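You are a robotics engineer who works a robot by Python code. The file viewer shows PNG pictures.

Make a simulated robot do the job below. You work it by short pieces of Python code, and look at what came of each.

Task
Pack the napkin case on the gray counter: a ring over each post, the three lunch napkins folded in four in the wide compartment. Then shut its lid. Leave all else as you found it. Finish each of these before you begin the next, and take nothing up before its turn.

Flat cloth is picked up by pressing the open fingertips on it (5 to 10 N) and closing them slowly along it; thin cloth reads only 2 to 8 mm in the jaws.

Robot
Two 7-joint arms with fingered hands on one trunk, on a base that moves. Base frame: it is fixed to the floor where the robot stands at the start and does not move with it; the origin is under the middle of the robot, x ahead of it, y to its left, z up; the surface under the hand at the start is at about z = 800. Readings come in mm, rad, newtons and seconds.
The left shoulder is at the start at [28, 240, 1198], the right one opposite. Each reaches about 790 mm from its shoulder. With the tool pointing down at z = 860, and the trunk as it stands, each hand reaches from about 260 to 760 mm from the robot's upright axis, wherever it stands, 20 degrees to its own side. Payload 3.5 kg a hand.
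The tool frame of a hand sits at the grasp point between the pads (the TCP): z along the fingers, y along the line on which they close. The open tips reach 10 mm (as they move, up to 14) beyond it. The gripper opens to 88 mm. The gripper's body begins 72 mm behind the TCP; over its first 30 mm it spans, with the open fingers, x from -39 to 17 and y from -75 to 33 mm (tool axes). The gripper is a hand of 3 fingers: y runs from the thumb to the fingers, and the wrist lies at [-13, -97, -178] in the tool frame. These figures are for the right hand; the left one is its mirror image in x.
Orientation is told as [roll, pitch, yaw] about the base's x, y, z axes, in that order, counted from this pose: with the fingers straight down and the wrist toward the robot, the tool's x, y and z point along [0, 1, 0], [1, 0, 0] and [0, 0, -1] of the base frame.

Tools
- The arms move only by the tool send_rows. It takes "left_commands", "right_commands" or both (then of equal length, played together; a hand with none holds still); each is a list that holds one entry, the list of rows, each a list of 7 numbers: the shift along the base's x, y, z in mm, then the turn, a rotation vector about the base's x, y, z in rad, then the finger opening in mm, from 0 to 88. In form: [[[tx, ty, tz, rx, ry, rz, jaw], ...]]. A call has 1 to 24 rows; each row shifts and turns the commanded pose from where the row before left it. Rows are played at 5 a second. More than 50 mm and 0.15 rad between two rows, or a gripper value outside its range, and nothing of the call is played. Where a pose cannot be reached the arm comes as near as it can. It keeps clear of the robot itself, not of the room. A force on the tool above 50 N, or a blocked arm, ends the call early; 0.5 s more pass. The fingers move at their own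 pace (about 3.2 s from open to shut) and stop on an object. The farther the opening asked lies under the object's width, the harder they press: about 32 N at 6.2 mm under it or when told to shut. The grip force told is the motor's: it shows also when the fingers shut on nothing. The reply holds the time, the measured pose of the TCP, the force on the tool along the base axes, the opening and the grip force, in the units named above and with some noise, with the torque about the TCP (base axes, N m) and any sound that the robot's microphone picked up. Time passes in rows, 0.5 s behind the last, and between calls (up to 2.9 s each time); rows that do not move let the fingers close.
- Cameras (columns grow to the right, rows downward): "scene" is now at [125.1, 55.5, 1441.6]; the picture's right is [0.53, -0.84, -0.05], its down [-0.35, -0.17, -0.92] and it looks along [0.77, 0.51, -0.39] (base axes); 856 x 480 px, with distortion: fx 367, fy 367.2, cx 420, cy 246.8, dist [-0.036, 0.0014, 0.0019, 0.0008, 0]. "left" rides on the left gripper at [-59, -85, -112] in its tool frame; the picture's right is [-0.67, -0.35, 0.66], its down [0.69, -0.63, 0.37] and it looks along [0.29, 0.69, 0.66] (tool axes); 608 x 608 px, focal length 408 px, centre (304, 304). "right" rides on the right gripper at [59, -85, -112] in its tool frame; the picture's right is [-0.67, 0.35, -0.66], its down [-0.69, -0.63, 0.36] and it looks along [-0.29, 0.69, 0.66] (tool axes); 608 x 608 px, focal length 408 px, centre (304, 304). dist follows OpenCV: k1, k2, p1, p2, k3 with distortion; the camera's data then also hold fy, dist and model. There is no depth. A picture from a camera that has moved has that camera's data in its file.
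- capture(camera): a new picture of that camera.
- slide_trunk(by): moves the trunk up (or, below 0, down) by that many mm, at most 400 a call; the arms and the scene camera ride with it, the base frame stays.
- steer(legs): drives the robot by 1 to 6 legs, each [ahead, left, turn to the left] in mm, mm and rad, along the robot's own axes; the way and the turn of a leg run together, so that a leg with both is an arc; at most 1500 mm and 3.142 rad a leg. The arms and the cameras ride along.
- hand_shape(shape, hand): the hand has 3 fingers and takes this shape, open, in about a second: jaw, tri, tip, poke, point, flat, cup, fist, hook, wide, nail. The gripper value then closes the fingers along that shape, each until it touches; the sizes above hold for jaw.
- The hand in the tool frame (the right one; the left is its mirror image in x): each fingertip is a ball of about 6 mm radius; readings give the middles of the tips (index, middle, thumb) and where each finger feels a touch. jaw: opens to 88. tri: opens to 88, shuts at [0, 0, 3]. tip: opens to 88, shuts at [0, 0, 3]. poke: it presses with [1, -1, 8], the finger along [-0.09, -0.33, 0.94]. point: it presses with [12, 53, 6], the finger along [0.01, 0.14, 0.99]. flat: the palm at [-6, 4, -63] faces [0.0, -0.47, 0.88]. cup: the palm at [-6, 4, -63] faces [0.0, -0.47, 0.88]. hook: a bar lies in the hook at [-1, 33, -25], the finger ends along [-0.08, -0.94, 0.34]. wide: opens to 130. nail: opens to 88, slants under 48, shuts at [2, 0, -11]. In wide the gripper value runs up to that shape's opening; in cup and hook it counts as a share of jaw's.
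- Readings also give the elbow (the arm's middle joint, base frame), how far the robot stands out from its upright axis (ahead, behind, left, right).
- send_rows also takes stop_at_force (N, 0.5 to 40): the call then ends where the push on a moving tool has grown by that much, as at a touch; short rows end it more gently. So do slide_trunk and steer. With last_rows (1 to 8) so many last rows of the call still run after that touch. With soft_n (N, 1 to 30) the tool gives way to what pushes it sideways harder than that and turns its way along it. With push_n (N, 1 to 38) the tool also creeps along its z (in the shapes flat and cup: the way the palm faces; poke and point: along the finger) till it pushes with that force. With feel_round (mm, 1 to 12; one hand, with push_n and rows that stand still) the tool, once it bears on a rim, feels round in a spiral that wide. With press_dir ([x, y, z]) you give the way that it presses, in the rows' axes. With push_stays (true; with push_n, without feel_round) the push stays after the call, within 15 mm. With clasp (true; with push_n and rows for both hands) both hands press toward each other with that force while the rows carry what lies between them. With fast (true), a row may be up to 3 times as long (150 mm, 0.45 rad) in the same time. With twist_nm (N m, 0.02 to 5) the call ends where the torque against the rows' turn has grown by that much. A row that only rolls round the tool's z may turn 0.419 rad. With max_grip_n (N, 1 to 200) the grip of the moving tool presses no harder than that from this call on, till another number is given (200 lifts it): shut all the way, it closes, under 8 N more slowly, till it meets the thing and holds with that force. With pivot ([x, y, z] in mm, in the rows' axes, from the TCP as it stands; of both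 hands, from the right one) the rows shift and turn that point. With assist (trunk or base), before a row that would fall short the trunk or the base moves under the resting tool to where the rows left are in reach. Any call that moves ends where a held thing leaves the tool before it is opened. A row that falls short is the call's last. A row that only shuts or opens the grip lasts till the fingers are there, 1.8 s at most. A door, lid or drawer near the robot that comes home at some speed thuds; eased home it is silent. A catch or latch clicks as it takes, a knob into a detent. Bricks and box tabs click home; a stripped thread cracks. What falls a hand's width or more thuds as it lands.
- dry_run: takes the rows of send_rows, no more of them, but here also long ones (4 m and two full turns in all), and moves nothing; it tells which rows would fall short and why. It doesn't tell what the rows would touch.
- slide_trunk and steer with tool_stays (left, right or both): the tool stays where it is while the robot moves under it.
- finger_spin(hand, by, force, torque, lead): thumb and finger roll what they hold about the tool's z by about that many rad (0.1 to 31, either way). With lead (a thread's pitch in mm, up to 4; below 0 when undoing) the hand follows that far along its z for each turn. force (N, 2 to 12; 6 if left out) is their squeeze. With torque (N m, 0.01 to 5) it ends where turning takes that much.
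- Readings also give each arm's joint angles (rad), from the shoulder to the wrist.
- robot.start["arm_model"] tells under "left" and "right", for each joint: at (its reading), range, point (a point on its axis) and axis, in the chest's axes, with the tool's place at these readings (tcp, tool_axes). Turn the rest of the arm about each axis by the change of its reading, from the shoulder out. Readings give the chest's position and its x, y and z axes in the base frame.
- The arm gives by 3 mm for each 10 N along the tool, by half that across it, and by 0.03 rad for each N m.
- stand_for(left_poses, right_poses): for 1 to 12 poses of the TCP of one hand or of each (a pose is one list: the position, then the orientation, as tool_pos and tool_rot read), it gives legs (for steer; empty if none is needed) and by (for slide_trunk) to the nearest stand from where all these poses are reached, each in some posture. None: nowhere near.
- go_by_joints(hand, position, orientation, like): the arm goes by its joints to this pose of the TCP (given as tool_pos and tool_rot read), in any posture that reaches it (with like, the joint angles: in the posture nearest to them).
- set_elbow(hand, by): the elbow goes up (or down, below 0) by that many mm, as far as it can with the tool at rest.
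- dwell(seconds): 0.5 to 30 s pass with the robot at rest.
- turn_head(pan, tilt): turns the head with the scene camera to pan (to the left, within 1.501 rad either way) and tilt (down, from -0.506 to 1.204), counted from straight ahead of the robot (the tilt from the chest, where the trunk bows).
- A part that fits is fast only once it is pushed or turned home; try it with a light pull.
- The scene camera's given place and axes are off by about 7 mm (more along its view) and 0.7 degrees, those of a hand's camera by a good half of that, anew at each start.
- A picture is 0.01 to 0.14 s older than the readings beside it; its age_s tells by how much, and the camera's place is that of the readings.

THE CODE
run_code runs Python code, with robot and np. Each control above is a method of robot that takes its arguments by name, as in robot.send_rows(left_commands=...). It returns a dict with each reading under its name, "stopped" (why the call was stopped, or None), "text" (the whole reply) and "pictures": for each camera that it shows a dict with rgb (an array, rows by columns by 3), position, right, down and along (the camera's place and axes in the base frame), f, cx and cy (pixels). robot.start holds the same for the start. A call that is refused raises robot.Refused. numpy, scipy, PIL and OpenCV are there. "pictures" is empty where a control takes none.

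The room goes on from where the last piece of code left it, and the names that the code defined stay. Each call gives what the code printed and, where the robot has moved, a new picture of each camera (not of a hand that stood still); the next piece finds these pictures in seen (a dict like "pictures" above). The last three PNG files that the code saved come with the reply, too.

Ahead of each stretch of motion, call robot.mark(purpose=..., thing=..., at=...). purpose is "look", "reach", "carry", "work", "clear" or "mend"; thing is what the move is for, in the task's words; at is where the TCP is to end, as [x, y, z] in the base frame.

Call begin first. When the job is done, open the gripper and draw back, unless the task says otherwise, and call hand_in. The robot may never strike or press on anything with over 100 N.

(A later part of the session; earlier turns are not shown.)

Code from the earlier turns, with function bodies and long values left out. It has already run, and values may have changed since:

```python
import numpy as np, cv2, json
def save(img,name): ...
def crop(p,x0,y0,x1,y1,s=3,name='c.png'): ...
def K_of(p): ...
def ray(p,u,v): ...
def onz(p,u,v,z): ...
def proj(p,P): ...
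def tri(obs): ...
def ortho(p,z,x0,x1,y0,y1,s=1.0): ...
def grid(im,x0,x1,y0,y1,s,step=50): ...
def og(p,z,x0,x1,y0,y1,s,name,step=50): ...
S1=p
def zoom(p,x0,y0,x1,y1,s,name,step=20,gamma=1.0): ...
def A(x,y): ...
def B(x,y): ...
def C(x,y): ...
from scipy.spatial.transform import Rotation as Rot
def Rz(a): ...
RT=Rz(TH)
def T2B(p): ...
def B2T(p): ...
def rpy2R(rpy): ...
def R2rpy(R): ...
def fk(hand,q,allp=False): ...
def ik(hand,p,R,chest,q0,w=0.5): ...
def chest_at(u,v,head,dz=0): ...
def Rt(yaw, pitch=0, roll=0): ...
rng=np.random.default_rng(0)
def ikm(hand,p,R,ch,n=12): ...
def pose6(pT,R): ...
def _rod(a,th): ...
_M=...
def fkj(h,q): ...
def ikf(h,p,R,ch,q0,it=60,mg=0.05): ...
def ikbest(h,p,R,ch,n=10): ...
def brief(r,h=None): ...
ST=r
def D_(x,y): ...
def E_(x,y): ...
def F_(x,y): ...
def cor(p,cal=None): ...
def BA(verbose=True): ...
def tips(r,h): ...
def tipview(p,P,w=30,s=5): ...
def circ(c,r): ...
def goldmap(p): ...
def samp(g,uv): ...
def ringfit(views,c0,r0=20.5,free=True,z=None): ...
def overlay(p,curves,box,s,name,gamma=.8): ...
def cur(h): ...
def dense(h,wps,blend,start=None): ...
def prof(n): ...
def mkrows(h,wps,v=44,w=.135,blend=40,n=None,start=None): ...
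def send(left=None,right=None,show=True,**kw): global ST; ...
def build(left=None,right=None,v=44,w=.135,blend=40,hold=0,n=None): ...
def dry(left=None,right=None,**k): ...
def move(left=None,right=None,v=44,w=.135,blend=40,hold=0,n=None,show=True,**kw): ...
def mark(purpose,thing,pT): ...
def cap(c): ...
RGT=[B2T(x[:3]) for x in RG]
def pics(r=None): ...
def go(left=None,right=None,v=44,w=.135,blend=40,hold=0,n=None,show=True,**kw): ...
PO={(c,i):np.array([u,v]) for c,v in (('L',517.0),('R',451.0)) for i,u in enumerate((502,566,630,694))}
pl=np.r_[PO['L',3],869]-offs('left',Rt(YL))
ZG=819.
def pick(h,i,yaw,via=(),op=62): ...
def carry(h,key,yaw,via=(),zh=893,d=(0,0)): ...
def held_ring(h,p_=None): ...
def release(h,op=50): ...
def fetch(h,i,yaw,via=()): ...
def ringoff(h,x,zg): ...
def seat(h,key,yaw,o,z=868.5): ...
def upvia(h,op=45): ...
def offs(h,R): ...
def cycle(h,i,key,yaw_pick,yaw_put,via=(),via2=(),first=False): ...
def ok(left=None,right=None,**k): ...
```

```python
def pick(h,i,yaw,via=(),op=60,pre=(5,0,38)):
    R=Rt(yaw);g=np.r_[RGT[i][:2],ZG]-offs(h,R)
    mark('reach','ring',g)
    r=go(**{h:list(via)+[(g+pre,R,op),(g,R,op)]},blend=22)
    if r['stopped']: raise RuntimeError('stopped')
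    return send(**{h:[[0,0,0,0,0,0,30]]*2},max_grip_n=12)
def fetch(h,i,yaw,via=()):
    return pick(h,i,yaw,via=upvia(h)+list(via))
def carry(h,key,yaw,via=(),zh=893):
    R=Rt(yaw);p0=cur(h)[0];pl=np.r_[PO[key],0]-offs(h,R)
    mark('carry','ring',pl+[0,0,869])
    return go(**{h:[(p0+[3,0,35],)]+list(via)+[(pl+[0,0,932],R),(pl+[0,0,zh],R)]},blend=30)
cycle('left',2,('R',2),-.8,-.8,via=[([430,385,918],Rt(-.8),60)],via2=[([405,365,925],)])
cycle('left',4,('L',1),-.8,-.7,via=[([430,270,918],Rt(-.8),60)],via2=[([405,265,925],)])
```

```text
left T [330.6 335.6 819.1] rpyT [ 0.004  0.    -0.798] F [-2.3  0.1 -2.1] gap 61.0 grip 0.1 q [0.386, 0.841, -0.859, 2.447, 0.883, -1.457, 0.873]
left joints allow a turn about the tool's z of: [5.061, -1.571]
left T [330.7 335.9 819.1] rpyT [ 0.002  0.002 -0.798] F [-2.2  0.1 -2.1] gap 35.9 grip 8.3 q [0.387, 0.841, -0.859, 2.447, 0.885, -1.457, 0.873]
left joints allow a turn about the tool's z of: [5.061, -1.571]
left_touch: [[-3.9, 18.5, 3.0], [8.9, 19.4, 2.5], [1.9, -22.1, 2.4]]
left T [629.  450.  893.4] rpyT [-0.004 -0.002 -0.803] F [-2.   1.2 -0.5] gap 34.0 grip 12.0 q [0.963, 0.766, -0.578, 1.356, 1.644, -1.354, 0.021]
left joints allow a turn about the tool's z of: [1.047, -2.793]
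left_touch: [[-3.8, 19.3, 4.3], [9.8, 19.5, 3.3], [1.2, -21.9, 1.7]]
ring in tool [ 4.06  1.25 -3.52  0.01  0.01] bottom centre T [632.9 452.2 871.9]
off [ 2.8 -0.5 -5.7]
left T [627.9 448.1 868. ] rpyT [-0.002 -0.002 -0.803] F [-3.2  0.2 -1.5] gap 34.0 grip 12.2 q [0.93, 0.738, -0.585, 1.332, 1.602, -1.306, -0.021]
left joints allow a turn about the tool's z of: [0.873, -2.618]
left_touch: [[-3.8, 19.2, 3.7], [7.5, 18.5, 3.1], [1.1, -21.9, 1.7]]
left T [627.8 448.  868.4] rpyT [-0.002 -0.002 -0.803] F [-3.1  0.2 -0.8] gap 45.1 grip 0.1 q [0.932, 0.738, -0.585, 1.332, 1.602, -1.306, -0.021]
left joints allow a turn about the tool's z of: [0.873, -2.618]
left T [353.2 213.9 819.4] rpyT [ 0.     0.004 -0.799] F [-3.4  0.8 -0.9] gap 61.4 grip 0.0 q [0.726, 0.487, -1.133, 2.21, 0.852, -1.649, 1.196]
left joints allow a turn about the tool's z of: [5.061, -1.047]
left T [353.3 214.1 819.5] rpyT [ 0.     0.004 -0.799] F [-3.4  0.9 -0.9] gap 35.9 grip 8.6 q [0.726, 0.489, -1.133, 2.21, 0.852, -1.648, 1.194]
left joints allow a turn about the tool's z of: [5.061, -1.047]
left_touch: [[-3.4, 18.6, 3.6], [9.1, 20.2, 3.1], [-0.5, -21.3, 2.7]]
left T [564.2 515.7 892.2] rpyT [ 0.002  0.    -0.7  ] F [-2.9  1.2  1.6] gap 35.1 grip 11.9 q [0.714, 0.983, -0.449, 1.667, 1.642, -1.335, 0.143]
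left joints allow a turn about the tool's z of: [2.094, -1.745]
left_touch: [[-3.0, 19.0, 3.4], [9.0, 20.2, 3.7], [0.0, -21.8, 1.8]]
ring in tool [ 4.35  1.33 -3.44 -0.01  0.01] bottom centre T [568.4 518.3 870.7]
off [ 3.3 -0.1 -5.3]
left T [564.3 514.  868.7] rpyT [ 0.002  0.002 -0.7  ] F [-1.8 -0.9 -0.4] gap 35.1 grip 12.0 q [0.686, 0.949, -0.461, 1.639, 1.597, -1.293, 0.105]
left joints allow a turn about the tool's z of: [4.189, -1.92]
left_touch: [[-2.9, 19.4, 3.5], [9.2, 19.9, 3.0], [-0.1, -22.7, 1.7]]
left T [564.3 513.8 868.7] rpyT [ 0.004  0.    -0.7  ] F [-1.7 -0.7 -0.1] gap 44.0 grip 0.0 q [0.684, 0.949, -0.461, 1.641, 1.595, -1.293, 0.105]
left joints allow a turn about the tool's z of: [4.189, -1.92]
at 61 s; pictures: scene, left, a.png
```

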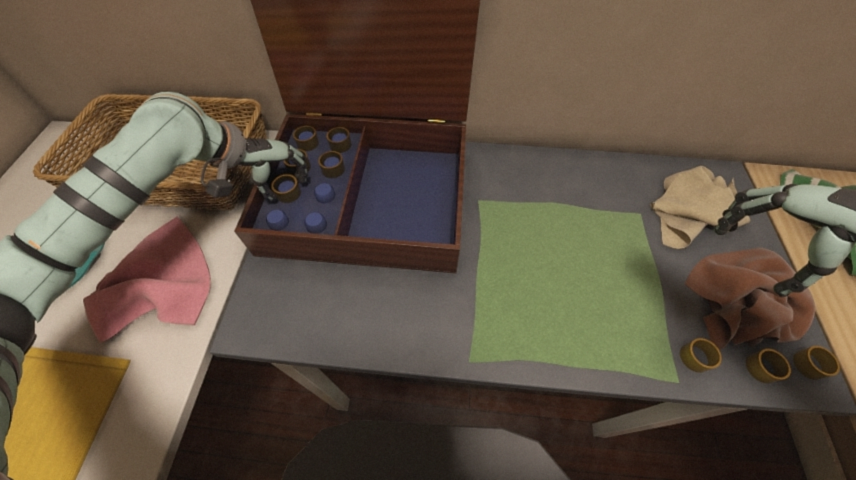

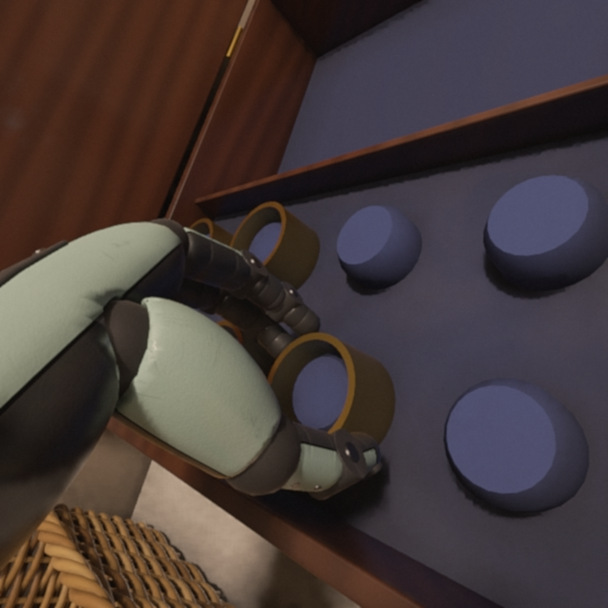

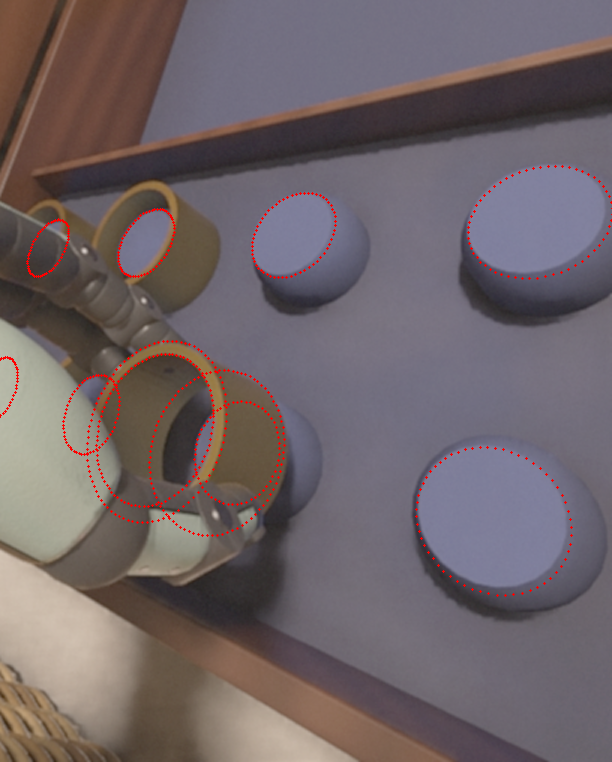

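```python
def chest():
    return np.array(ST['chest position']),Rot.from_matrix(np.array(ST['chest axes']).T).as_matrix()
def qnow(h): return np.array(ST[h+'_joint angles'])
def jpath(h,q1,n=10):
    cp,cR=chest();q0=qnow(h)
    for s in np.linspace(0,1,n+1):
        p_,R_,J,P=fkj(h,q0+(q1-q0)*s);print(round(s,2),'tcp',B2T(cR@p_+cp).round(0),'z-axis',B2T(cR@R_[:,2]).round(2),'elbow',B2T(cR@P[3]+cp).round(0),'wrist',B2T(cR@P[5]+cp).round(0))
qnat=np.array([-0.04,1.196,0.258,2.264,-1.384,1.002,-0.091])
for pT,yaw in (([385,-140,915],.3),([385,-140,915],.7)):
    q,e,el=ikf('right',T2B(pT),Rt(yaw),chest(),qnat);print(q.round(2),e,B2T(el))
jpath('right',q)
```

```text
[-0.57  1.07  0.57  2.12 -1.72  1.09  2.29] 79.85895148081437 [  -2.37947383 -283.91409393 1054.96996187]
[-0.54  1.36  0.48  2.23 -1.85  1.03  2.54] 0.010259890795229171 [  50.54847069 -311.06465042 1117.4826628 ]
0.0 tcp [ 390.  -81. 1030.] z-axis [ 0.  0. -1.] elbow [  79. -255. 1331.] wrist [ 308. -136. 1207.]
0.1 tcp [ 393.  -50. 1019.] z-axis [-0.15  0.31 -0.94] elbow [ 107. -264. 1320.] wrist [ 324. -125. 1194.]
0.2 tcp [ 403.  -24. 1012.] z-axis [-0.14  0.61 -0.78] elbow [ 130. -274. 1303.] wrist [ 337. -117. 1179.]
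0.3 tcp [ 419.   -7. 1007.] z-axis [ 0.02  0.82 -0.57] elbow [ 147. -284. 1280.] wrist [ 346. -112. 1165.]
0.4 tcp [ 436.   -4. 1001.] z-axis [ 0.3   0.87 -0.4 ] elbow [ 156. -293. 1254.] wrist [ 353. -110. 1152.]
0.5 tcp [451. -15. 989.] z-axis [ 0.6   0.73 -0.33] elbow [ 157. -301. 1226.] wrist [ 356. -114. 1139.]
0.6 tcp [457. -36. 973.] z-axis [ 0.81  0.45 -0.38] elbow [ 150. -308. 1198.] wrist [ 357. -122. 1128.]
0.7 tcp [451. -64. 954.] z-axis [ 0.83  0.13 -0.55] elbow [ 135. -313. 1171.] wrist [ 355. -137. 1117.]
0.8 tcp [434. -92. 935.] z-axis [ 0.64 -0.11 -0.76] elbow [ 112. -315. 1148.] wrist [ 349. -157. 1107.]
0.9 tcp [ 409. -117.  921.] z-axis [ 0.31 -0.17 -0.94] elbow [  84. -315. 1130.] wrist [ 337. -182. 1099.]
1.0 tcp [ 385. -140.  915.] z-axis [ 0. -0. -1.] elbow [  51. -311. 1117.] wrist [ 319. -212. 1093.]
at 61 s; pictures: none, as the robot has not moved
```

```python
def allik(h,pT,R,n=40,ch=None):
    m=_M[h];out=[]
    for i in range(n):
        q0=m['lo']+(m['hi']-m['lo'])*rng.uniform(.1,.9,7)
        q,e,el=ikf(h,T2B(pT),R,ch or chest(),q0,it=80,mg=.1)
        if e<.5: out.append((q,B2T(el)))
    out.sort(key=lambda x:(np.sign(x[0][5]),x[1][2]));return out
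for pT,yaw in (([354,-150,819],.7),([502,517,868],.8)):
    print(pT)
    for q,el in allik('right',pT,Rt(yaw),60): print('  ',q.round(2),el.round(0))
```

```text
[354, -150, 819]
   [ 0.13  0.03  0.92  2.19  1.96 -2.76  0.08] [118. -42. 851.]
   [ 0.13  0.03  0.91  2.19  1.95 -2.74  0.08] [117. -43. 851.]
   [ 0.12  0.04  0.91  2.19  1.95 -2.73  0.07] [116. -44. 851.]
   [ 0.11  0.05  0.9   2.19  1.93 -2.7   0.05] [113. -48. 851.]
   [ 0.11  0.05  0.9   2.19  1.93 -2.69  0.05] [113. -48. 851.]
   [-0.02  0.17  0.76  2.18  1.81 -2.38 -0.06] [ 77. -85. 858.]
   [-0.09  0.26  0.69  2.18  1.77 -2.21 -0.1 ] [  57. -110.  868.]
   [-0.18  0.38  0.6   2.17  1.73 -2.   -0.14] [  35. -143.  885.]
   [-0.23  0.47  0.54  2.17  1.71 -1.86 -0.16] [  23. -166.  901.]
   [-0.29  0.58  0.48  2.17  1.69 -1.7  -0.18] [  13. -192.  922.]
   [-0.33  0.66  0.44  2.16  1.68 -1.58 -0.19] [   7. -210.  940.]
   [ 1.42  0.05  2.25  2.19  0.42 -2.74 -1.52] [ 395.   39. 1051.]
   [ 1.52  0.15  2.36  2.18  0.07 -2.46 -1.87] [ 410.   21. 1088.]
   [ 1.53  0.16  2.37  2.18  0.06 -2.45 -1.88] [ 411.   20. 1090.]
   [ 1.58  0.22  2.42  2.18 -0.08 -2.32 -2.03] [ 416.    9. 1110.]
   [-0.68  1.68  0.05  2.14  1.68 -0.27 -0.36] [  95. -314. 1188.]
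   [-0.69  1.78  0.    2.14  1.74 -0.16 -0.43] [ 113. -310. 1207.]
   [-0.58  1.9  -0.18  2.15  2.54 -0.03 -1.23] [ 138. -303. 1228.]
   [-0.6   1.9  -0.16  2.15  2.75 -0.03 -1.44] [ 138. -302. 1229.]
   [-0.27  1.92 -0.51  2.17 -2.5  -0.03 -2.47] [ 144. -301. 1232.]
   [ 0.57  1.93 -1.38  2.2  -2.33 -0.03 -2.68] [ 146. -301. 1234.]
   [ 0.62  1.93 -1.42  2.2  -2.5  -0.03 -2.51] [ 146. -301. 1234.]
   [ 1.27  1.93 -2.1   2.19 -2.53 -0.03 -2.53] [ 147. -301. 1234.]
   [ 1.46  1.92 -2.29  2.19 -2.53 -0.03 -2.54] [ 147. -300. 1235.]
   [ 1.56  1.92 -2.4   2.18 -2.52 -0.03 -2.55] [ 148. -300. 1235.]
   [ 1.61  1.92 -2.45  2.18 -2.38 -0.03 -2.69] [ 148. -300. 1235.]
   [-1.02  1.96  0.22  2.12 -2.02 -0.07 -2.9 ] [ 151. -296. 1238.]
   [-1.01  1.96  0.21  2.12 -2.02 -0.07 -2.9 ] [ 151. -296. 1238.]
   [-0.18  0.37  0.6   2.17 -2.74  2.01  1.67] [  36. -142.  885.]
   [ 1.41  0.05  2.25  2.19  1.18  2.76 -0.76] [ 394.   39. 1049.]
   [ 1.41  0.05  2.25  2.19  1.18  2.75 -0.76] [ 395.   39. 1050.]
   [ 1.41  0.05  2.25  2.19  1.19  2.75 -0.75] [ 395.   39. 1051.]
   [ 1.42  0.06  2.26  2.19  1.2   2.73 -0.74] [ 396.   38. 1053.]
   [ 1.44  0.07  2.27  2.19  1.22  2.68 -0.72] [ 398.   36. 1058.]
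   [ 1.46  0.09  2.3   2.19  1.25  2.61 -0.69] [ 402.   32. 1066.]
   [ 1.53  0.16  2.37  2.18  1.31  2.45 -0.63] [ 411.   21. 1090.]
   [ 1.55  0.18  2.39  2.18  1.33  2.4  -0.62] [ 413.   16. 1098.]
   [ 1.55  0.19  2.4   2.18  1.33  2.39 -0.61] [ 413.   15. 1099.]
   [-0.67  1.63  0.07  2.14 -1.64  0.34  2.63] [  85. -315. 1177.]
   [-0.68  1.67  0.06  2.14 -1.61  0.29  2.64] [  91. -314. 1185.]
   [-0.68  1.83 -0.04  2.14 -1.34  0.1   2.55] [ 124. -307. 1217.]
   [-0.68  1.86 -0.06  2.14 -1.14  0.06  2.39] [ 130. -305. 1222.]
   [-0.6   1.89 -0.16  2.15 -0.75  0.03  2.02] [ 137. -303. 1227.]
   [-0.42  1.91 -0.35  2.16  0.11  0.03  1.17] [ 142. -301. 1231.]
   [-0.5   1.91 -0.27  2.15  0.14  0.03  1.15] [ 141. -301. 1231.]
   [-0.48  1.91 -0.29  2.16  0.21  0.03  1.08] [ 142. -301. 1231.]
   [-0.34  1.92 -0.43  2.16  0.33  0.03  0.95] [ 143. -301. 1232.]
   [-0.21  1.92 -0.57  2.17  0.69  0.03  0.59] [ 144. -301. 1233.]
   [ 0.16  1.93 -0.95  2.19  0.61  0.03  0.65] [ 145. -301. 1233.]
   [-0.94  1.98  0.13  2.12  1.24  0.09  0.05] [ 156. -294. 1241.]
   [-0.94  2.39 -0.13  2.12  1.5   0.59 -0.25] [ 248. -236. 1281.]
[502, 517, 868]
   [ 1.36 -0.3  -0.88  0.78  0.86 -1.24  0.85] [ 330.  175. 1048.]
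   [ 1.36 -0.3  -0.89  0.78  0.87 -1.24  0.85] [ 330.  175. 1048.]
   [ 1.36 -0.3  -0.88  0.78  0.87 -1.24  0.85] [ 330.  175. 1048.]
   [ 1.37 -0.29 -0.91  0.78  0.88 -1.23  0.86] [ 332.  174. 1050.]
   [ 1.37 -0.29 -0.91  0.78  0.89 -1.23  0.86] [ 332.  174. 1050.]
   [ 1.38 -0.28 -0.94  0.78  0.91 -1.22  0.87] [ 334.  173. 1053.]
   [ 1.38 -0.28 -0.94  0.78  0.91 -1.22  0.88] [ 334.  173. 1053.]
   [ 1.39 -0.28 -0.95  0.78  0.92 -1.22  0.88] [ 335.  173. 1054.]
   [ 1.39 -0.28 -0.96  0.78  0.93 -1.21  0.88] [ 335.  173. 1054.]
   [ 1.39 -0.28 -0.96  0.78  0.93 -1.21  0.88] [ 336.  173. 1055.]
   [ 1.46 -0.24 -1.09  0.79  1.04 -1.16  0.93] [ 344.  170. 1068.]
   [ 1.52 -0.21 -1.22  0.79  1.15 -1.1   0.97] [ 350.  169. 1082.]
   [ 1.53 -0.21 -1.24  0.79  1.16 -1.09  0.98] [ 351.  170. 1084.]
   [ 1.54 -0.21 -1.25  0.79  1.17 -1.08  0.98] [ 351.  170. 1086.]
   [ 1.71 -0.18 -1.57  0.79  1.43 -0.91  1.05] [ 357.  176. 1123.]
   [ 1.94 -0.23 -2.    0.79  1.84 -0.63  1.02] [ 343.  198. 1167.]
   [ 1.96 -0.24 -2.03  0.79  1.88 -0.61  1.01] [ 342.  200. 1170.]
   [ 1.99 -0.25 -2.1   0.78  1.98 -0.57  0.98] [ 337.  205. 1175.]
   [ 2.   -0.26 -2.12  0.78  1.99 -0.56  0.97] [ 336.  206. 1176.]
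   [ 2.02 -0.27 -2.16  0.78  2.06 -0.53  0.95] [ 333.  209. 1179.]
   [ 2.03 -0.28 -2.18  0.78  2.08 -0.53  0.94] [ 332.  210. 1180.]
   [ 2.03 -0.28 -2.19  0.78  2.1  -0.52  0.93] [ 331.  212. 1181.]
   [ 1.51 -0.22 -1.2   0.79 -2.61  1.11 -2.77] [ 349.  169. 1080.]
   [ 1.58 -0.2  -1.32  0.79 -2.48  1.05 -2.7 ] [ 354.  170. 1094.]
   [ 1.85 -0.2  -1.82  0.79 -1.88  0.75 -2.48] [ 352.  187. 1150.]
   [ 1.92 -0.22 -1.96  0.79 -1.68  0.66 -2.45] [ 346.  196. 1164.]
   [ 1.99 -0.25 -2.1   0.79 -1.47  0.57 -2.45] [ 337.  205. 1175.]
at 61 s; pictures: none, as the robot has not moved
```

```python
qn=np.array([-0.4,1.15,0.1,2.25,1.55,-1.0,-0.1])
pre=np.array([385,-140,910.])
q,e,el=ikf('right',T2B(pre),Rt(.7),chest(),qn);print(q.round(2),e,B2T(el))
jpath('right',q);qpre=q
```

```text
[-0.51  1.33  0.45  2.22  1.83 -1.06 -0.04] 0.023055194432754427 [  49.7185574  -309.57986241 1107.5851696 ]
0.0 tcp [ 390.  -81. 1030.] z-axis [ 0.  0. -1.] elbow [  79. -255. 1331.] wrist [ 308. -136. 1207.]
0.1 tcp [ 400.  -14. 1042.] z-axis [-0.1   0.46 -0.88] elbow [ 107. -265. 1319.] wrist [ 324. -125. 1194.]
0.2 tcp [ 421.   31. 1069.] z-axis [-0.07  0.82 -0.56] elbow [ 131. -275. 1301.] wrist [ 337. -117. 1179.]
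0.3 tcp [ 454.   47. 1098.] z-axis [ 0.11  0.98 -0.15] elbow [ 147. -285. 1278.] wrist [ 347. -112. 1165.]
0.4 tcp [ 494.   32. 1114.] z-axis [0.42 0.88 0.2 ] elbow [ 156. -294. 1250.] wrist [ 353. -110. 1151.]
0.5 tcp [ 527.   -7. 1106.] z-axis [0.75 0.57 0.33] elbow [ 157. -302. 1222.] wrist [ 357. -114. 1138.]
0.6 tcp [ 543.  -57. 1072.] z-axis [0.97 0.15 0.2 ] elbow [ 150. -309. 1192.] wrist [ 358. -122. 1126.]
0.7 tcp [ 532. -103. 1021.] z-axis [ 0.97 -0.21 -0.15] elbow [ 135. -313. 1165.] wrist [ 356. -137. 1115.]
0.8 tcp [ 497. -134.  967.] z-axis [ 0.74 -0.37 -0.56] elbow [ 112. -315. 1141.] wrist [ 349. -157. 1105.]
0.9 tcp [ 443. -144.  926.] z-axis [ 0.37 -0.28 -0.88] elbow [  84. -314. 1121.] wrist [ 338. -182. 1095.]
1.0 tcp [ 385. -140.  910.] z-axis [ 0. -0. -1.] elbow [  50. -310. 1108.] wrist [ 319. -212. 1088.]
at 61 s; pictures: none, as the robot has not moved
```

```python
def joints(h,pT,R,like=None):
    global ST
    kw=dict(like=[float(x) for x in like]) if like is not None else {}
    r=robot.go_by_joints(hand=h,position=[float(x) for x in T2B(pT)],orientation=[float(x) for x in R2rpy(R)],**kw);ST=r;brief(r,h);return r
mark('clear','ring',[450,650,980])
r=go(left=upvia('left')+[([450,650,980],Rt(-.6),45)])
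mark('reach','ring',pre)
r=joints('right',pre,Rt(.7),qpre)
for i,key in ((5,('R',1)),(6,('L',0)),(7,('R',0))):
  for yp in (.9,1.2):
   for yaw in (.7,.85,1.0):
    g=np.r_[RGT[i][:2],ZG];R=Rt(yp)
    w=[(g+[5,0,38],R),(g,R),(g+[3,0,35],),([400,g[1]+110,925],),([*PO[key],932],Rt(yaw)),([*PO[key],868],)]
    print(i,yp,yaw,ok(right=w,blend=10))
```

```text
left T [450.3 649.6 980.5] rpyT [-0.005 -0.007 -0.602] F [-2.5  0.3  0.3] gap 44.0 grip 0.1 q [0.122, 1.457, 0.119, 1.887, 2.07, -1.281, 0.0]
left joints allow a turn about the tool's z of: [1.222, -1.92]
right T [ 385.4 -139.9  910.4] rpyT [-0.002  0.     0.7  ] F [-0.1  0.3  1.2] gap 64.8 grip 0.0 q [-0.518, 1.335, 0.447, 2.218, 1.829, -1.038, -0.054]
5 0.9 0.7 OK
5 0.9 0.85 OK
5 0.9 1.0 OK
5 1.2 0.7 OK
5 1.2 0.85 OK
5 1.2 1.0 OK
6 0.9 0.7 OK
6 0.9 0.85 OK
6 0.9 1.0 OK
6 1.2 0.7 OK
6 1.2 0.85 OK
6 1.2 1.0 OK
7 0.9 0.7 OK
7 0.9 0.85 OK
7 0.9 1.0 OK
7 1.2 0.7 OK
7 1.2 0.85 OK
7 1.2 1.0 OK
at 67 s; pictures: scene, right, left
```

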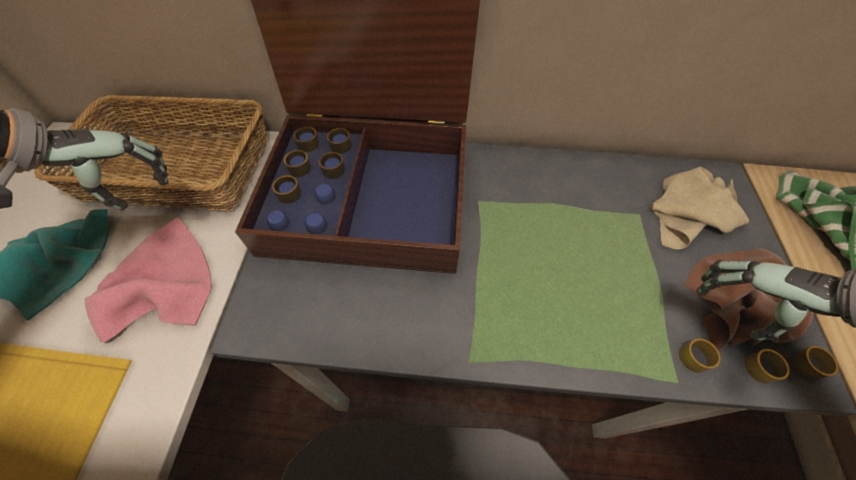

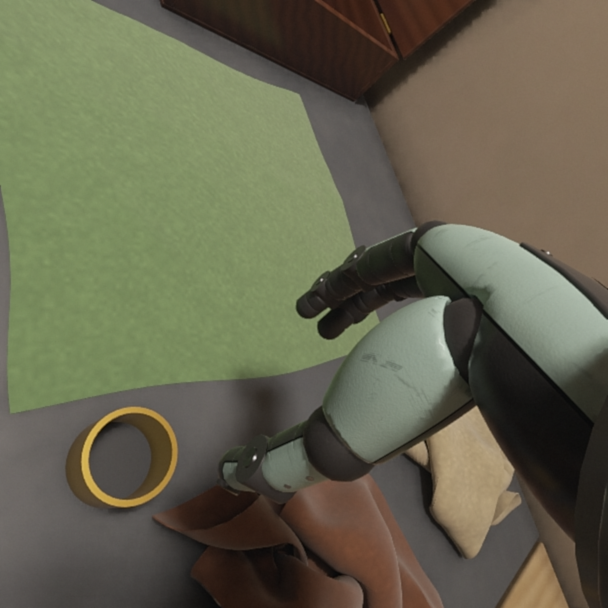

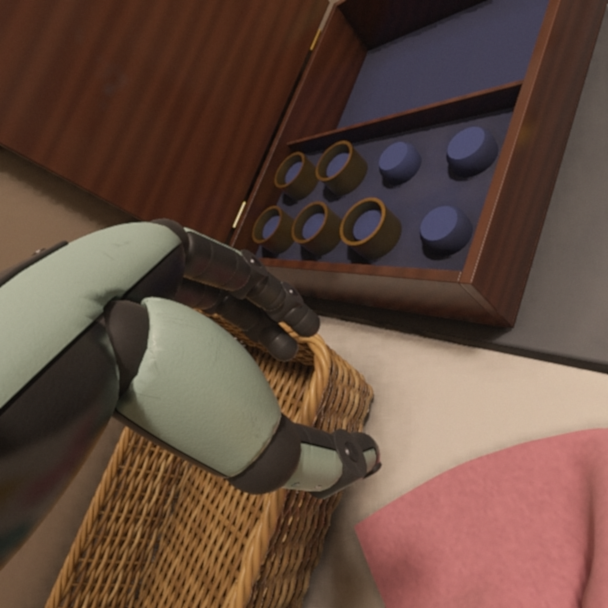

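```python
pics();R5=seen['right']
x=ringfit([R5],T2B(RGT[5]),r0=20.2,free=False,z=824.5);print(B2T([x[0],x[1],824.5]),RGT[5])
def orthoT(p,z,u0,u1,v0,v1,s=1.0):
    p=cor(p);us=u1-(np.arange(int((u1-u0)*s))+.5)/s;vs=v1-(np.arange(int((v1-v0)*s))+.5)/s
    V,U=np.meshgrid(vs,us);P=np.stack([U.ravel(),V.ravel(),np.full(U.size,z)],1)@RT.T
    c=(P-p['position'])@np.array([p['right'],p['down'],p['along']]).T
    K,d=K_of(p);zz=np.maximum(c[:,2],1e-3);x=c[:,0]/zz;y=c[:,1]/zz;r2=x*x+y*y
    k=1+d[0]*r2+d[1]*r2*r2;xd=x*k+2*d[2]*x*y+d[3]*(r2+2*x*x);yd=y*k+d[2]*(r2+2*y*y)+2*d[3]*x*y
    uu=K[0,0]*xd+K[0,2];vv=K[1,1]*yd+K[1,2];bad=(c[:,2]<1)|(r2>4);uu[bad]=-9;vv[bad]=-9
    return cv2.remap(p['rgb'],uu.reshape(U.shape).astype(np.float32),vv.reshape(U.shape).astype(np.float32),cv2.INTER_CUBIC)
def ogT(p,z,u0,u1,v0,v1,s,name=None,step=50,gamma=.8):
    im=orthoT(p,z,u0,u1,v0,v1,s);im=(255*(im/255.)**gamma).astype(np.uint8);im=grid(im,u0,u1,v0,v1,s,step)
    if name: save(im,name)
    return im
ogT(S1,810,290,790,-400,-60,2,'a.png');
```

```text
[ 354.39824903 -150.69281347  824.5       ] [ 354.21963378 -149.98594275  824.5       ]
at 67 s; pictures: a.png
```

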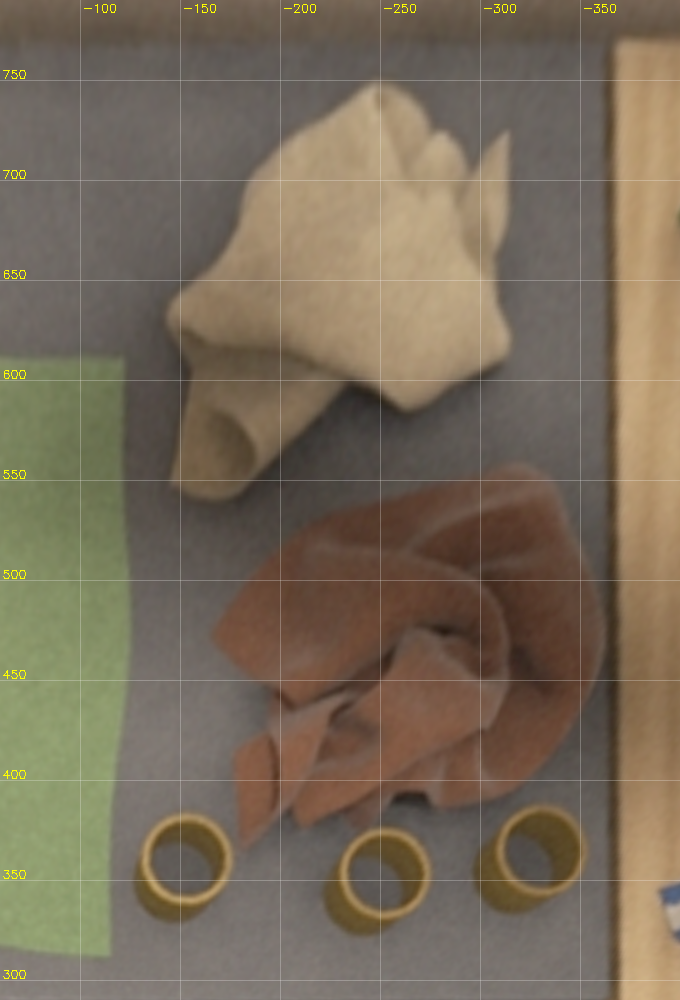

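```python
RGT[5]=np.array([354.4,-150.6,824.5]);RGT[6]=np.array([347,-247,824.5]);RGT[7]=np.array([358.3,-323.3,824.5])
r=pick('right',5,.8)
cycle('right',5,('R',1),.8,.8,via2=[([410,0,928],)],first=True)
```

```text
right T [ 352.7 -148.9  818.9] rpyT [ 0.002 -0.002  0.798] F [0.8 0.1 1.1] gap 60.7 grip 0.0 q [-0.503, 1.141, 0.232, 2.115, 1.751, -0.988, -0.394]
right joints allow a turn about the tool's z of: [2.618, -4.014]
right T [ 352.7 -149.2  818.8] rpyT [ 0.002 -0.002  0.798] F [0.8 0.  1.2] gap 36.3 grip 8.6 q [-0.503, 1.143, 0.232, 2.115, 1.751, -0.988, -0.394]
right joints allow a turn about the tool's z of: [2.618, -4.014]
right_touch: [[3.5, 18.9, 3.0], [-9.0, 19.5, 2.9], [-0.1, -21.2, 1.6]]
right T [563.6 452.1 893. ] rpyT [ 0.002 -0.002  0.798] F [ 0.7 -0.6  1.4] gap 34.4 grip 12.0 q [1.419, -0.021, -1.025, 0.953, 1.134, -1.213, 0.822]
right joints allow a turn about the tool's z of: [0.698, -0.698]
right_touch: [[4.1, 19.2, 3.4], [-9.2, 20.1, 3.1], [-1.2, -23.1, 2.5]]
ring in tool [-4.3   1.92 -2.29 -0.02 -0.03] bottom centre T [568.8 450.3 870.3]
off [-2.2 -1.  -6. ]
right T [564.8 452.9 867.8] rpyT [-0.002  0.005  0.804] F [0.6 0.3 1.7] gap 34.4 grip 11.6 q [1.466, -0.017, -1.189, 0.881, 1.21, -1.072, 0.81]
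right joints allow a turn about the tool's z of: [0.698, -0.524]
right_touch: [[3.7, 19.9, 2.4], [-8.6, 20.0, 2.6], [-1.0, -22.4, 3.4]]
right T [565.  452.9 868.5] rpyT [-0.002  0.005  0.804] F [0.2 0.3 2.5] gap 45.1 grip 0.1 q [1.466, -0.017, -1.189, 0.883, 1.21, -1.072, 0.81]
right joints allow a turn about the tool's z of: [0.698, -0.524]
at 77 s; pictures: scene, right, a.png
```

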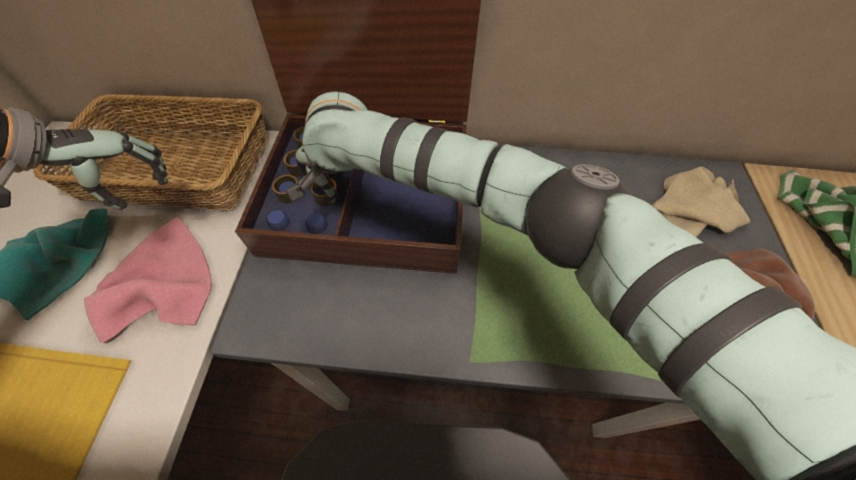

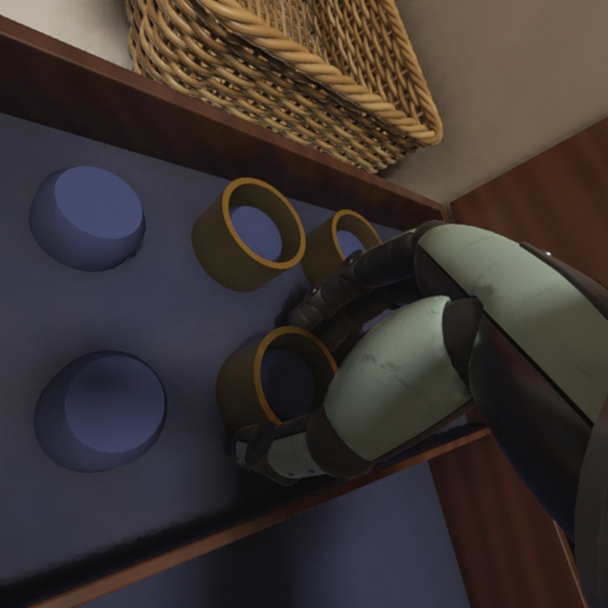

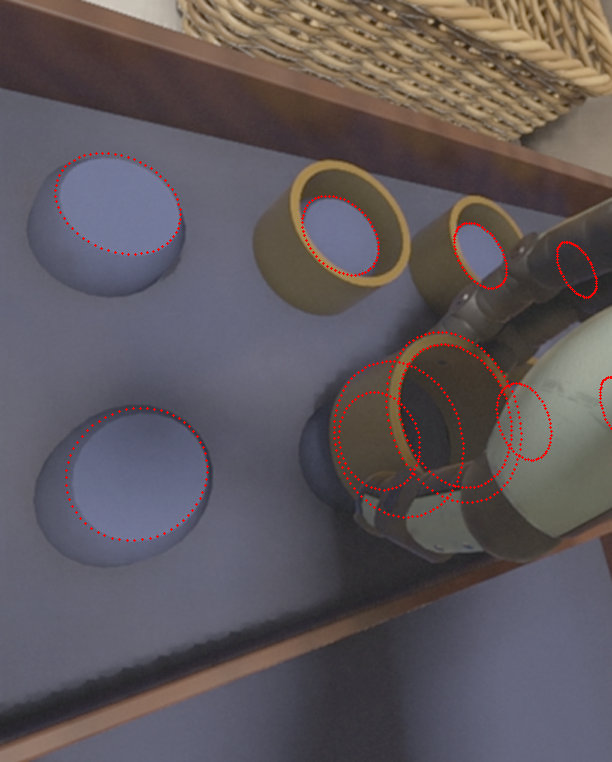

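```python
cycle('right',6,('L',0),1.4,.78,via=[([440,200,930],Rt(.9),58),([360,-215,915],Rt(1.35),58)],via2=[([365,-200,915],),([430,150,932],Rt(.95))])
cycle('right',7,('R',0),1.35,.88,via=[([440,200,930],Rt(.9),58),([360,-290,910],Rt(1.3),58)],via2=[([365,-280,912],),([430,150,932],Rt(.95))])
```

```text
DRY 21 right hand would fall short: row 19, 20, 21 (row 19: joint 3, 5 at its end (1 is at the shoulder); short by 16.0 mm and 0.017 rad; another posture of the arm reaches the last pose; with assist the robot looks for a place from which the rows are in reach)
right fingertips at the last pose, as now bent (base frame): [[400.0, -79.0, 816.0], [414.0, -75.0, 816.0], [416.0, -135.0, 816.0]]

Traceback (most recent call last):
  File "code22", line 5, in cycle
    r=fetch(h,i,yaw_pick,via) if not first else None
      ~~~~~^^^^^^^^^^^^^^^^^^
  File "code25", line 8, in fetch
    return pick(h,i,yaw,via=upvia(h)+list(via))
  File "code25", line 4, in pick
    r=go(**{h:list(via)+[(g+pre,R,op),(g,R,op)]},blend=22)
  File "code16", line 14, in go
    if 'every row is in reach' not in d['text']: print(b.getvalue()); raise RuntimeError('out of reach, nothing moved')
                                                                      ^^^^^^^^^^^^^^^^^^^^^^^^^^^^^^^^^^^^^^^^^^^^^^^^^
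RuntimeError: out of reach, nothing moved
at 77 s; pictures: scene
```

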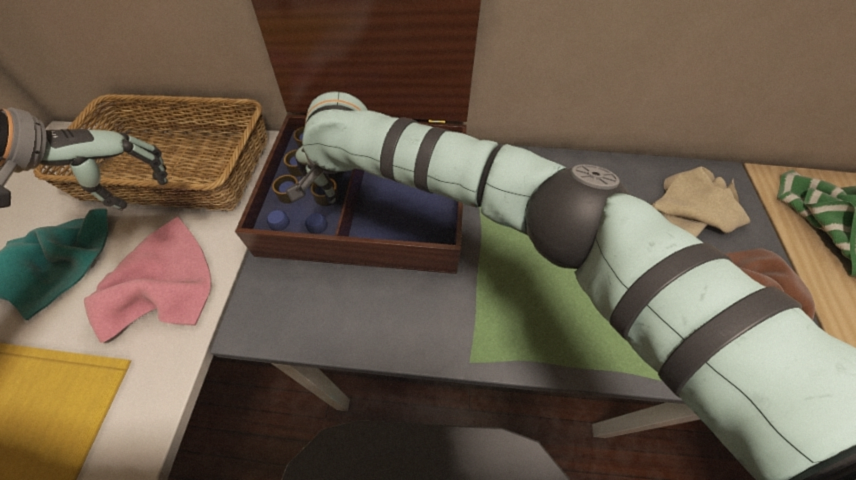

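```python
print(B2T(ST['right_elbow']))
g=np.r_[RGT[6][:2],ZG]
for yp in (1.0,1.2,1.4):
  for mid,ym in (([440,200,930],.9),([440,200,930],.3),([500,100,925],.6),([420,100,880],.6),([420,100,880],1.2),([380,50,860],.9)):
    w=upvia('right')+[([470,330,925],),(mid,Rt(ym)),([365,-215,885],Rt(yp)),(g+[3,0,35],),(g,)]
    print(yp,mid,ym,ok(right=w,blend=22))
```

```text
[ 380.17812651  117.54825446 1078.9       ]
1.0 [440, 200, 930] 0.9 OK
1.0 [440, 200, 930] 0.3 OK
1.0 [500, 100, 925] 0.6 OK
1.0 [420, 100, 880] 0.6 OK
1.0 [420, 100, 880] 1.2 OK
1.0 [380, 50, 860] 0.9 OK
1.2 [440, 200, 930] 0.9 OK
1.2 [440, 200, 930] 0.3 OK
1.2 [500, 100, 925] 0.6 OK
1.2 [420, 100, 880] 0.6 OK
1.2 [420, 100, 880] 1.2 OK
1.2 [380, 50, 860] 0.9 OK
1.4 [440, 200, 930] 0.9 OK
1.4 [440, 200, 930] 0.3 OK
1.4 [500, 100, 925] 0.6 OK
1.4 [420, 100, 880] 0.6 OK
1.4 [420, 100, 880] 1.2 OK
1.4 [380, 50, 860] 0.9 OK
at 77 s; pictures: scene
```

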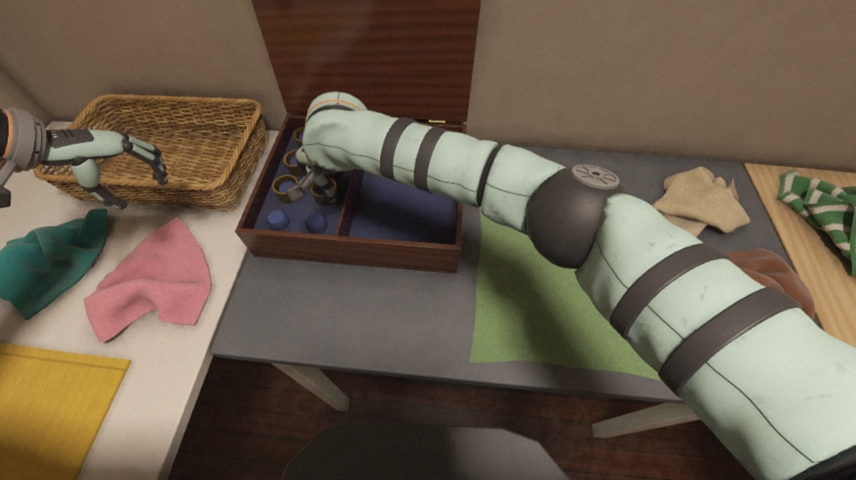

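```python
cycle('right',6,('L',0),1.4,.78,via=[([470,330,925],None,58),([415,100,885],Rt(.9)),([360,-205,878],Rt(1.35))],via2=[([365,-195,880],),([430,110,925],Rt(.9))])
print(B2T(ST['right_elbow']))
```

```text
DRY 21 right hand would fall short: row 19, 20, 21 (row 19: joint 3, 5 at its end (1 is at the shoulder); short by 20.0 mm and 0.017 rad; another posture of the arm reaches the last pose; with assist the robot looks for a place from which the rows are in reach)
right fingertips at the last pose, as now bent (base frame): [[400.0, -79.0, 816.0], [413.0, -75.0, 816.0], [416.0, -134.0, 816.0]]

Traceback (most recent call last):
  File "code22", line 5, in cycle
    r=fetch(h,i,yaw_pick,via) if not first else None
      ~~~~~^^^^^^^^^^^^^^^^^^
  File "code25", line 8, in fetch
    return pick(h,i,yaw,via=upvia(h)+list(via))
  File "code25", line 4, in pick
    r=go(**{h:list(via)+[(g+pre,R,op),(g,R,op)]},blend=22)
  File "code16", line 14, in go
    if 'every row is in reach' not in d['text']: print(b.getvalue()); raise RuntimeError('out of reach, nothing moved')
                                                                      ^^^^^^^^^^^^^^^^^^^^^^^^^^^^^^^^^^^^^^^^^^^^^^^^^
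RuntimeError: out of reach, nothing moved
at 77 s; pictures: scene
```

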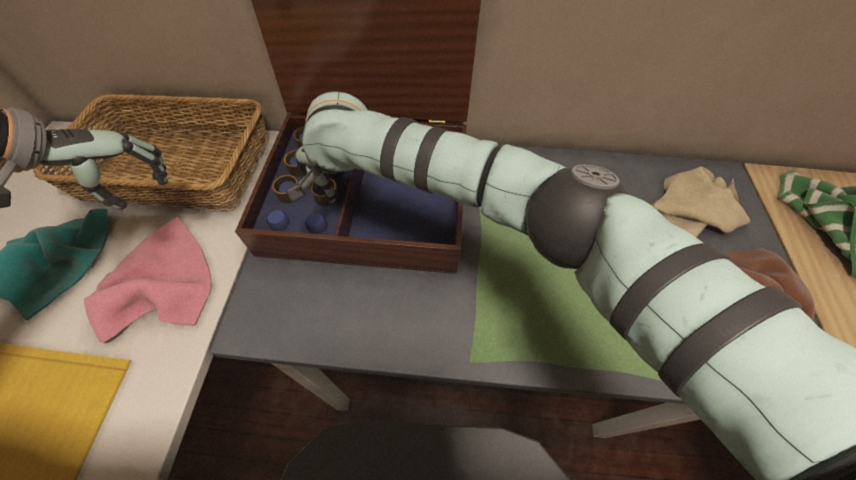

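```python
d=dry(right=upvia('right'));print({k:v for k,v in d.items() if k not in('pictures','text')})
q0,e,el=ikf('right',T2B([540,420,935]),Rt(.8),chest(),qnow('right'))
pre6=np.array([352,-244,885.])
q6,e,el=ikf('right',T2B(pre6),Rt(1.4),chest(),np.array([-0.4,1.15,0.3,2.0,1.7,-1.1,-0.6]));print(q6.round(2),e,B2T(el))
def jpath(h,q1,n=10,q0=None):
    cp,cR=chest();q0=qnow(h) if q0 is None else q0
    for s in np.linspace(0,1,n+1):
        p_,R_,J,P=fkj(h,q0+(q1-q0)*s);print(round(s,2),'tcp',B2T(cR@p_+cp).round(0),'z-axis',B2T(cR@R_[:,2]).round(2),'elbow',B2T(cR@P[3]+cp).round(0),'wrist',B2T(cR@P[5]+cp).round(0))
jpath('right',q6,q0=q0)
g=np.r_[RGT[6][:2],ZG]-offs('right',Rt(1.4))
for mid,ym in (([500,100,925],.6),([480,50,915],.8),([460,50,900],.6),([440,100,890],.6)):
  for yl in (1.0,1.35):
    w=upvia('right')+[([480,330,925],None,58),(mid,Rt(ym)),([375,-205,885],Rt(yl)),(g+[5,0,38],Rt(1.4)),(g,)]
    print(mid,ym,yl,ok(right=w,blend=22))
```

```text
DRY 2 every row is in reach
right fingertips at the last pose, as now bent (base frame): [[369.0, 655.0, 922.0], [383.0, 650.0, 922.0], [351.0, 599.0, 922.0]]
{'stopped': None, 'every row is in reach': '', 'right fingertips at the last pose, as now bent (base frame)': [[369.0, 655.0, 922.0], [383.0, 650.0, 922.0], [351.0, 599.0, 922.0]]}
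[-0.47  1.41  0.36  1.71  2.57 -1.56 -1.1 ] 0.009361561194822579 [  68.96124986 -312.09632928 1123.61282102]
0.0 tcp [540. 420. 935.] z-axis [ 0.  0. -1.] elbow [ 406.   65. 1102.] wrist [ 482.  342. 1113.]
0.1 tcp [552. 354. 900.] z-axis [-0.17  0.04 -0.98] elbow [ 401.   10. 1057.] wrist [ 526.  267. 1082.]
0.2 tcp [558. 279. 865.] z-axis [-0.29  0.1  -0.95] elbow [ 380.  -46. 1018.] wrist [ 555.  181. 1043.]
0.3 tcp [553. 197. 833.] z-axis [-0.35  0.16 -0.92] elbow [ 346. -100.  986.] wrist [ 563.   87. 1003.]
0.4 tcp [537. 111. 807.] z-axis [-0.37  0.21 -0.91] elbow [ 301. -151.  968.] wrist [551.  -9. 970.]
0.5 tcp [511.  25. 789.] z-axis [-0.34  0.24 -0.91] elbow [ 250. -197.  963.] wrist [ 521. -101.  948.]
0.6 tcp [476. -57. 785.] z-axis [-0.29  0.24 -0.93] elbow [ 198. -236.  973.] wrist [ 479. -183.  944.]
0.7 tcp [ 437. -129.  795.] z-axis [-0.23  0.2  -0.95] elbow [ 150. -267.  998.] wrist [ 434. -250.  957.]
0.8 tcp [ 401. -186.  818.] z-axis [-0.15  0.13 -0.98] elbow [ 110. -290. 1034.] wrist [ 393. -300.  986.]
0.9 tcp [ 372. -225.  850.] z-axis [-0.08  0.06 -1.  ] elbow [  82. -305. 1077.] wrist [ 363. -330. 1023.]
1.0 tcp [ 352. -244.  885.] z-axis [ 0. -0. -1.] elbow [  69. -312. 1124.] wrist [ 348. -342. 1063.]
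[500, 100, 925] 0.6 1.0 OK
[500, 100, 925] 0.6 1.35 OK
[480, 50, 915] 0.8 1.0 OK
[480, 50, 915] 0.8 1.35 OK
[460, 50, 900] 0.6 1.0 OK
[460, 50, 900] 0.6 1.35 OK
[440, 100, 890] 0.6 1.0 OK
[440, 100, 890] 0.6 1.35 OK
at 77 s; pictures: scene
```

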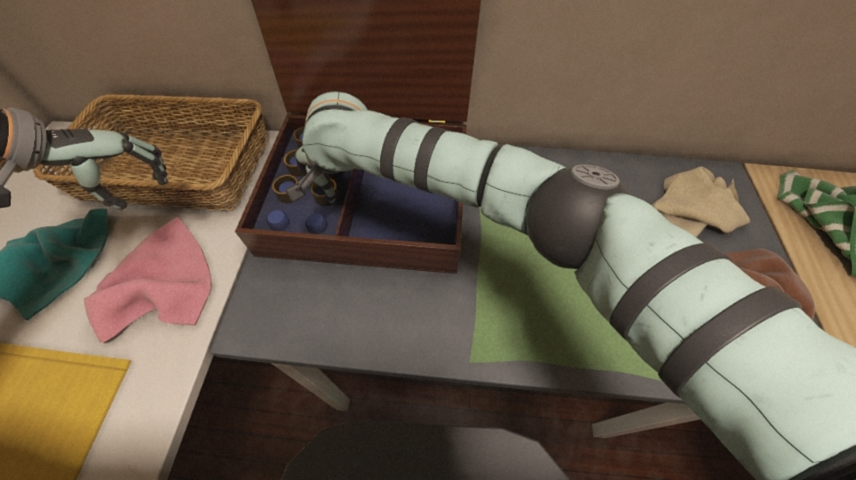

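```python
r=fetch('right',6,1.35,via=[([490,330,925],None,58),([485,50,915],Rt(.7)),([378,-205,888],Rt(1.2))])
print(B2T(ST['right_elbow']))
pl=np.r_[PO['L',0],0]
p0=cur('right')[0]
print(ok(right=[(p0+[3,0,35],),([378,-195,888],Rt(1.15)),([485,50,925],Rt(.7)),(pl+[0,0,932],Rt(.78)),(pl+[0,0,868],)],blend=30))
```

```text
DRY 21 right hand would fall short: row 19, 20, 21 (row 19: joint 3, 5 at its end (1 is at the shoulder); short by 18.0 mm and 0.052 rad; another posture of the arm reaches the last pose; with assist the robot looks for a place from which the rows are in reach)
right fingertips at the last pose, as now bent (base frame): [[402.0, -78.0, 817.0], [415.0, -75.0, 817.0], [415.0, -135.0, 816.0]]

Traceback (most recent call last):
  File "code36", line 1, in <module>
    r=fetch('right',6,1.35,via=[([490,330,925],None,58),([485,50,915],Rt(.7)),([378,-205,888],Rt(1.2))])
  File "code25", line 8, in fetch
    return pick(h,i,yaw,via=upvia(h)+list(via))
  File "code25", line 4, in pick
    r=go(**{h:list(via)+[(g+pre,R,op),(g,R,op)]},blend=22)
  File "code16", line 14, in go
    if 'every row is in reach' not in d['text']: print(b.getvalue()); raise RuntimeError('out of reach, nothing moved')
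                                                                      ^^^^^^^^^^^^^^^^^^^^^^^^^^^^^^^^^^^^^^^^^^^^^^^^^
RuntimeError: out of reach, nothing moved
at 77 s; pictures: scene
```

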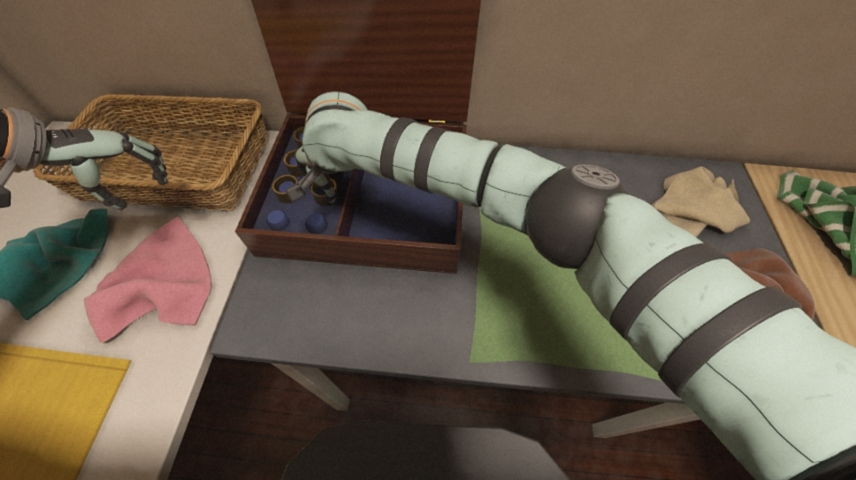

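```python
for yp in (1.0,1.2,1.35,1.45):
  g=np.r_[RGT[6][:2],ZG]-offs('right',Rt(yp))
  for n in (0,22,23,24):
    w=upvia('right')+[([490,330,925],None,58),([485,50,915],Rt(.7)),([378,-205,888],Rt(min(yp,1.2))),(g+[5,0,38],Rt(yp)),(g,)]
    o=build(right=w,blend=22,n=n);d=robot.dry_run(right_commands=[o['right']]);print(yp,len(o['right']),d['text'].split('\n')[0][:200])
```

```text
1.0 21 every row is in reach
1.0 22 every row is in reach
1.0 23 every row is in reach
1.0 24 every row is in reach
1.2 21 every row is in reach
1.2 22 every row is in reach
1.2 23 every row is in reach
1.2 24 every row is in reach
1.35 21 every row is in reach
1.35 22 every row is in reach
1.35 23 every row is in reach
1.35 24 every row is in reach
1.45 22 every row is in reach
1.45 22 every row is in reach
1.45 23 every row is in reach
1.45 24 every row is in reach
at 77 s; pictures: scene
```

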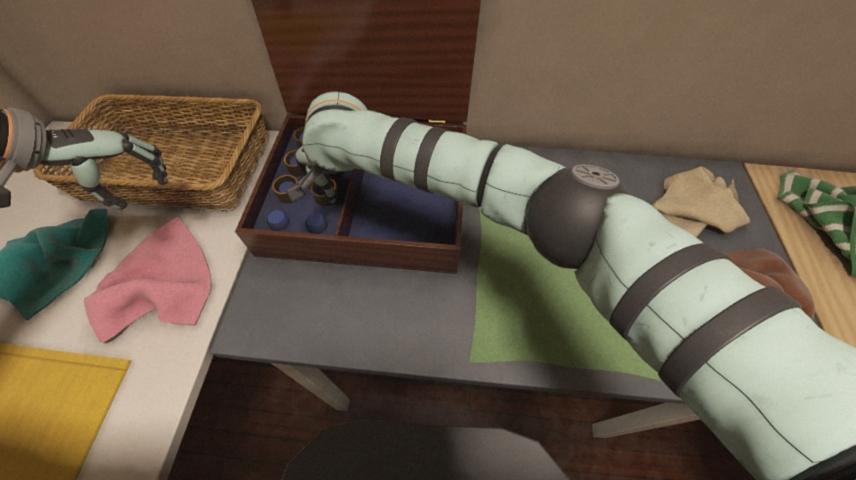

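```python
yp=1.35;g=np.r_[RGT[6][:2],ZG]-offs('right',Rt(yp))
w=upvia('right')+[([490,330,925],None,58),([485,50,915],Rt(.7)),([378,-205,888],Rt(1.2)),(g+[5,0,45],Rt(yp))]
mark('reach','ring',g)
r=go(right=w,blend=30)
print(B2T(ST['right_elbow']))
R6=cap('right')
for i in (6,7):
    x=ringfit([R6],T2B(RGT[i]),r0=20.2,free=False,z=824.5);print(B2T([x[0],x[1],824.5]),RGT[i])
print(ok(right=[(g,)]))
```

```text
right T [ 349.7 -245.9  864.4] rpyT [ 0.    -0.002  1.346] F [ 0.3 -0.   0.4] gap 57.4 grip 0.0 q [-0.368, 1.218, 0.396, 1.709, 2.443, -1.7, -0.955]
right joints allow a turn about the tool's z of: [2.793, -3.316]
[  56.15380955 -300.61229129 1068.        ]
[ 348.09947973 -246.3461784   824.5       ] [ 347.  -247.   824.5]
[ 360.07763435 -322.686898    824.5       ] [ 358.3 -323.3  824.5]
OK
at 82 s; pictures: scene, right
```

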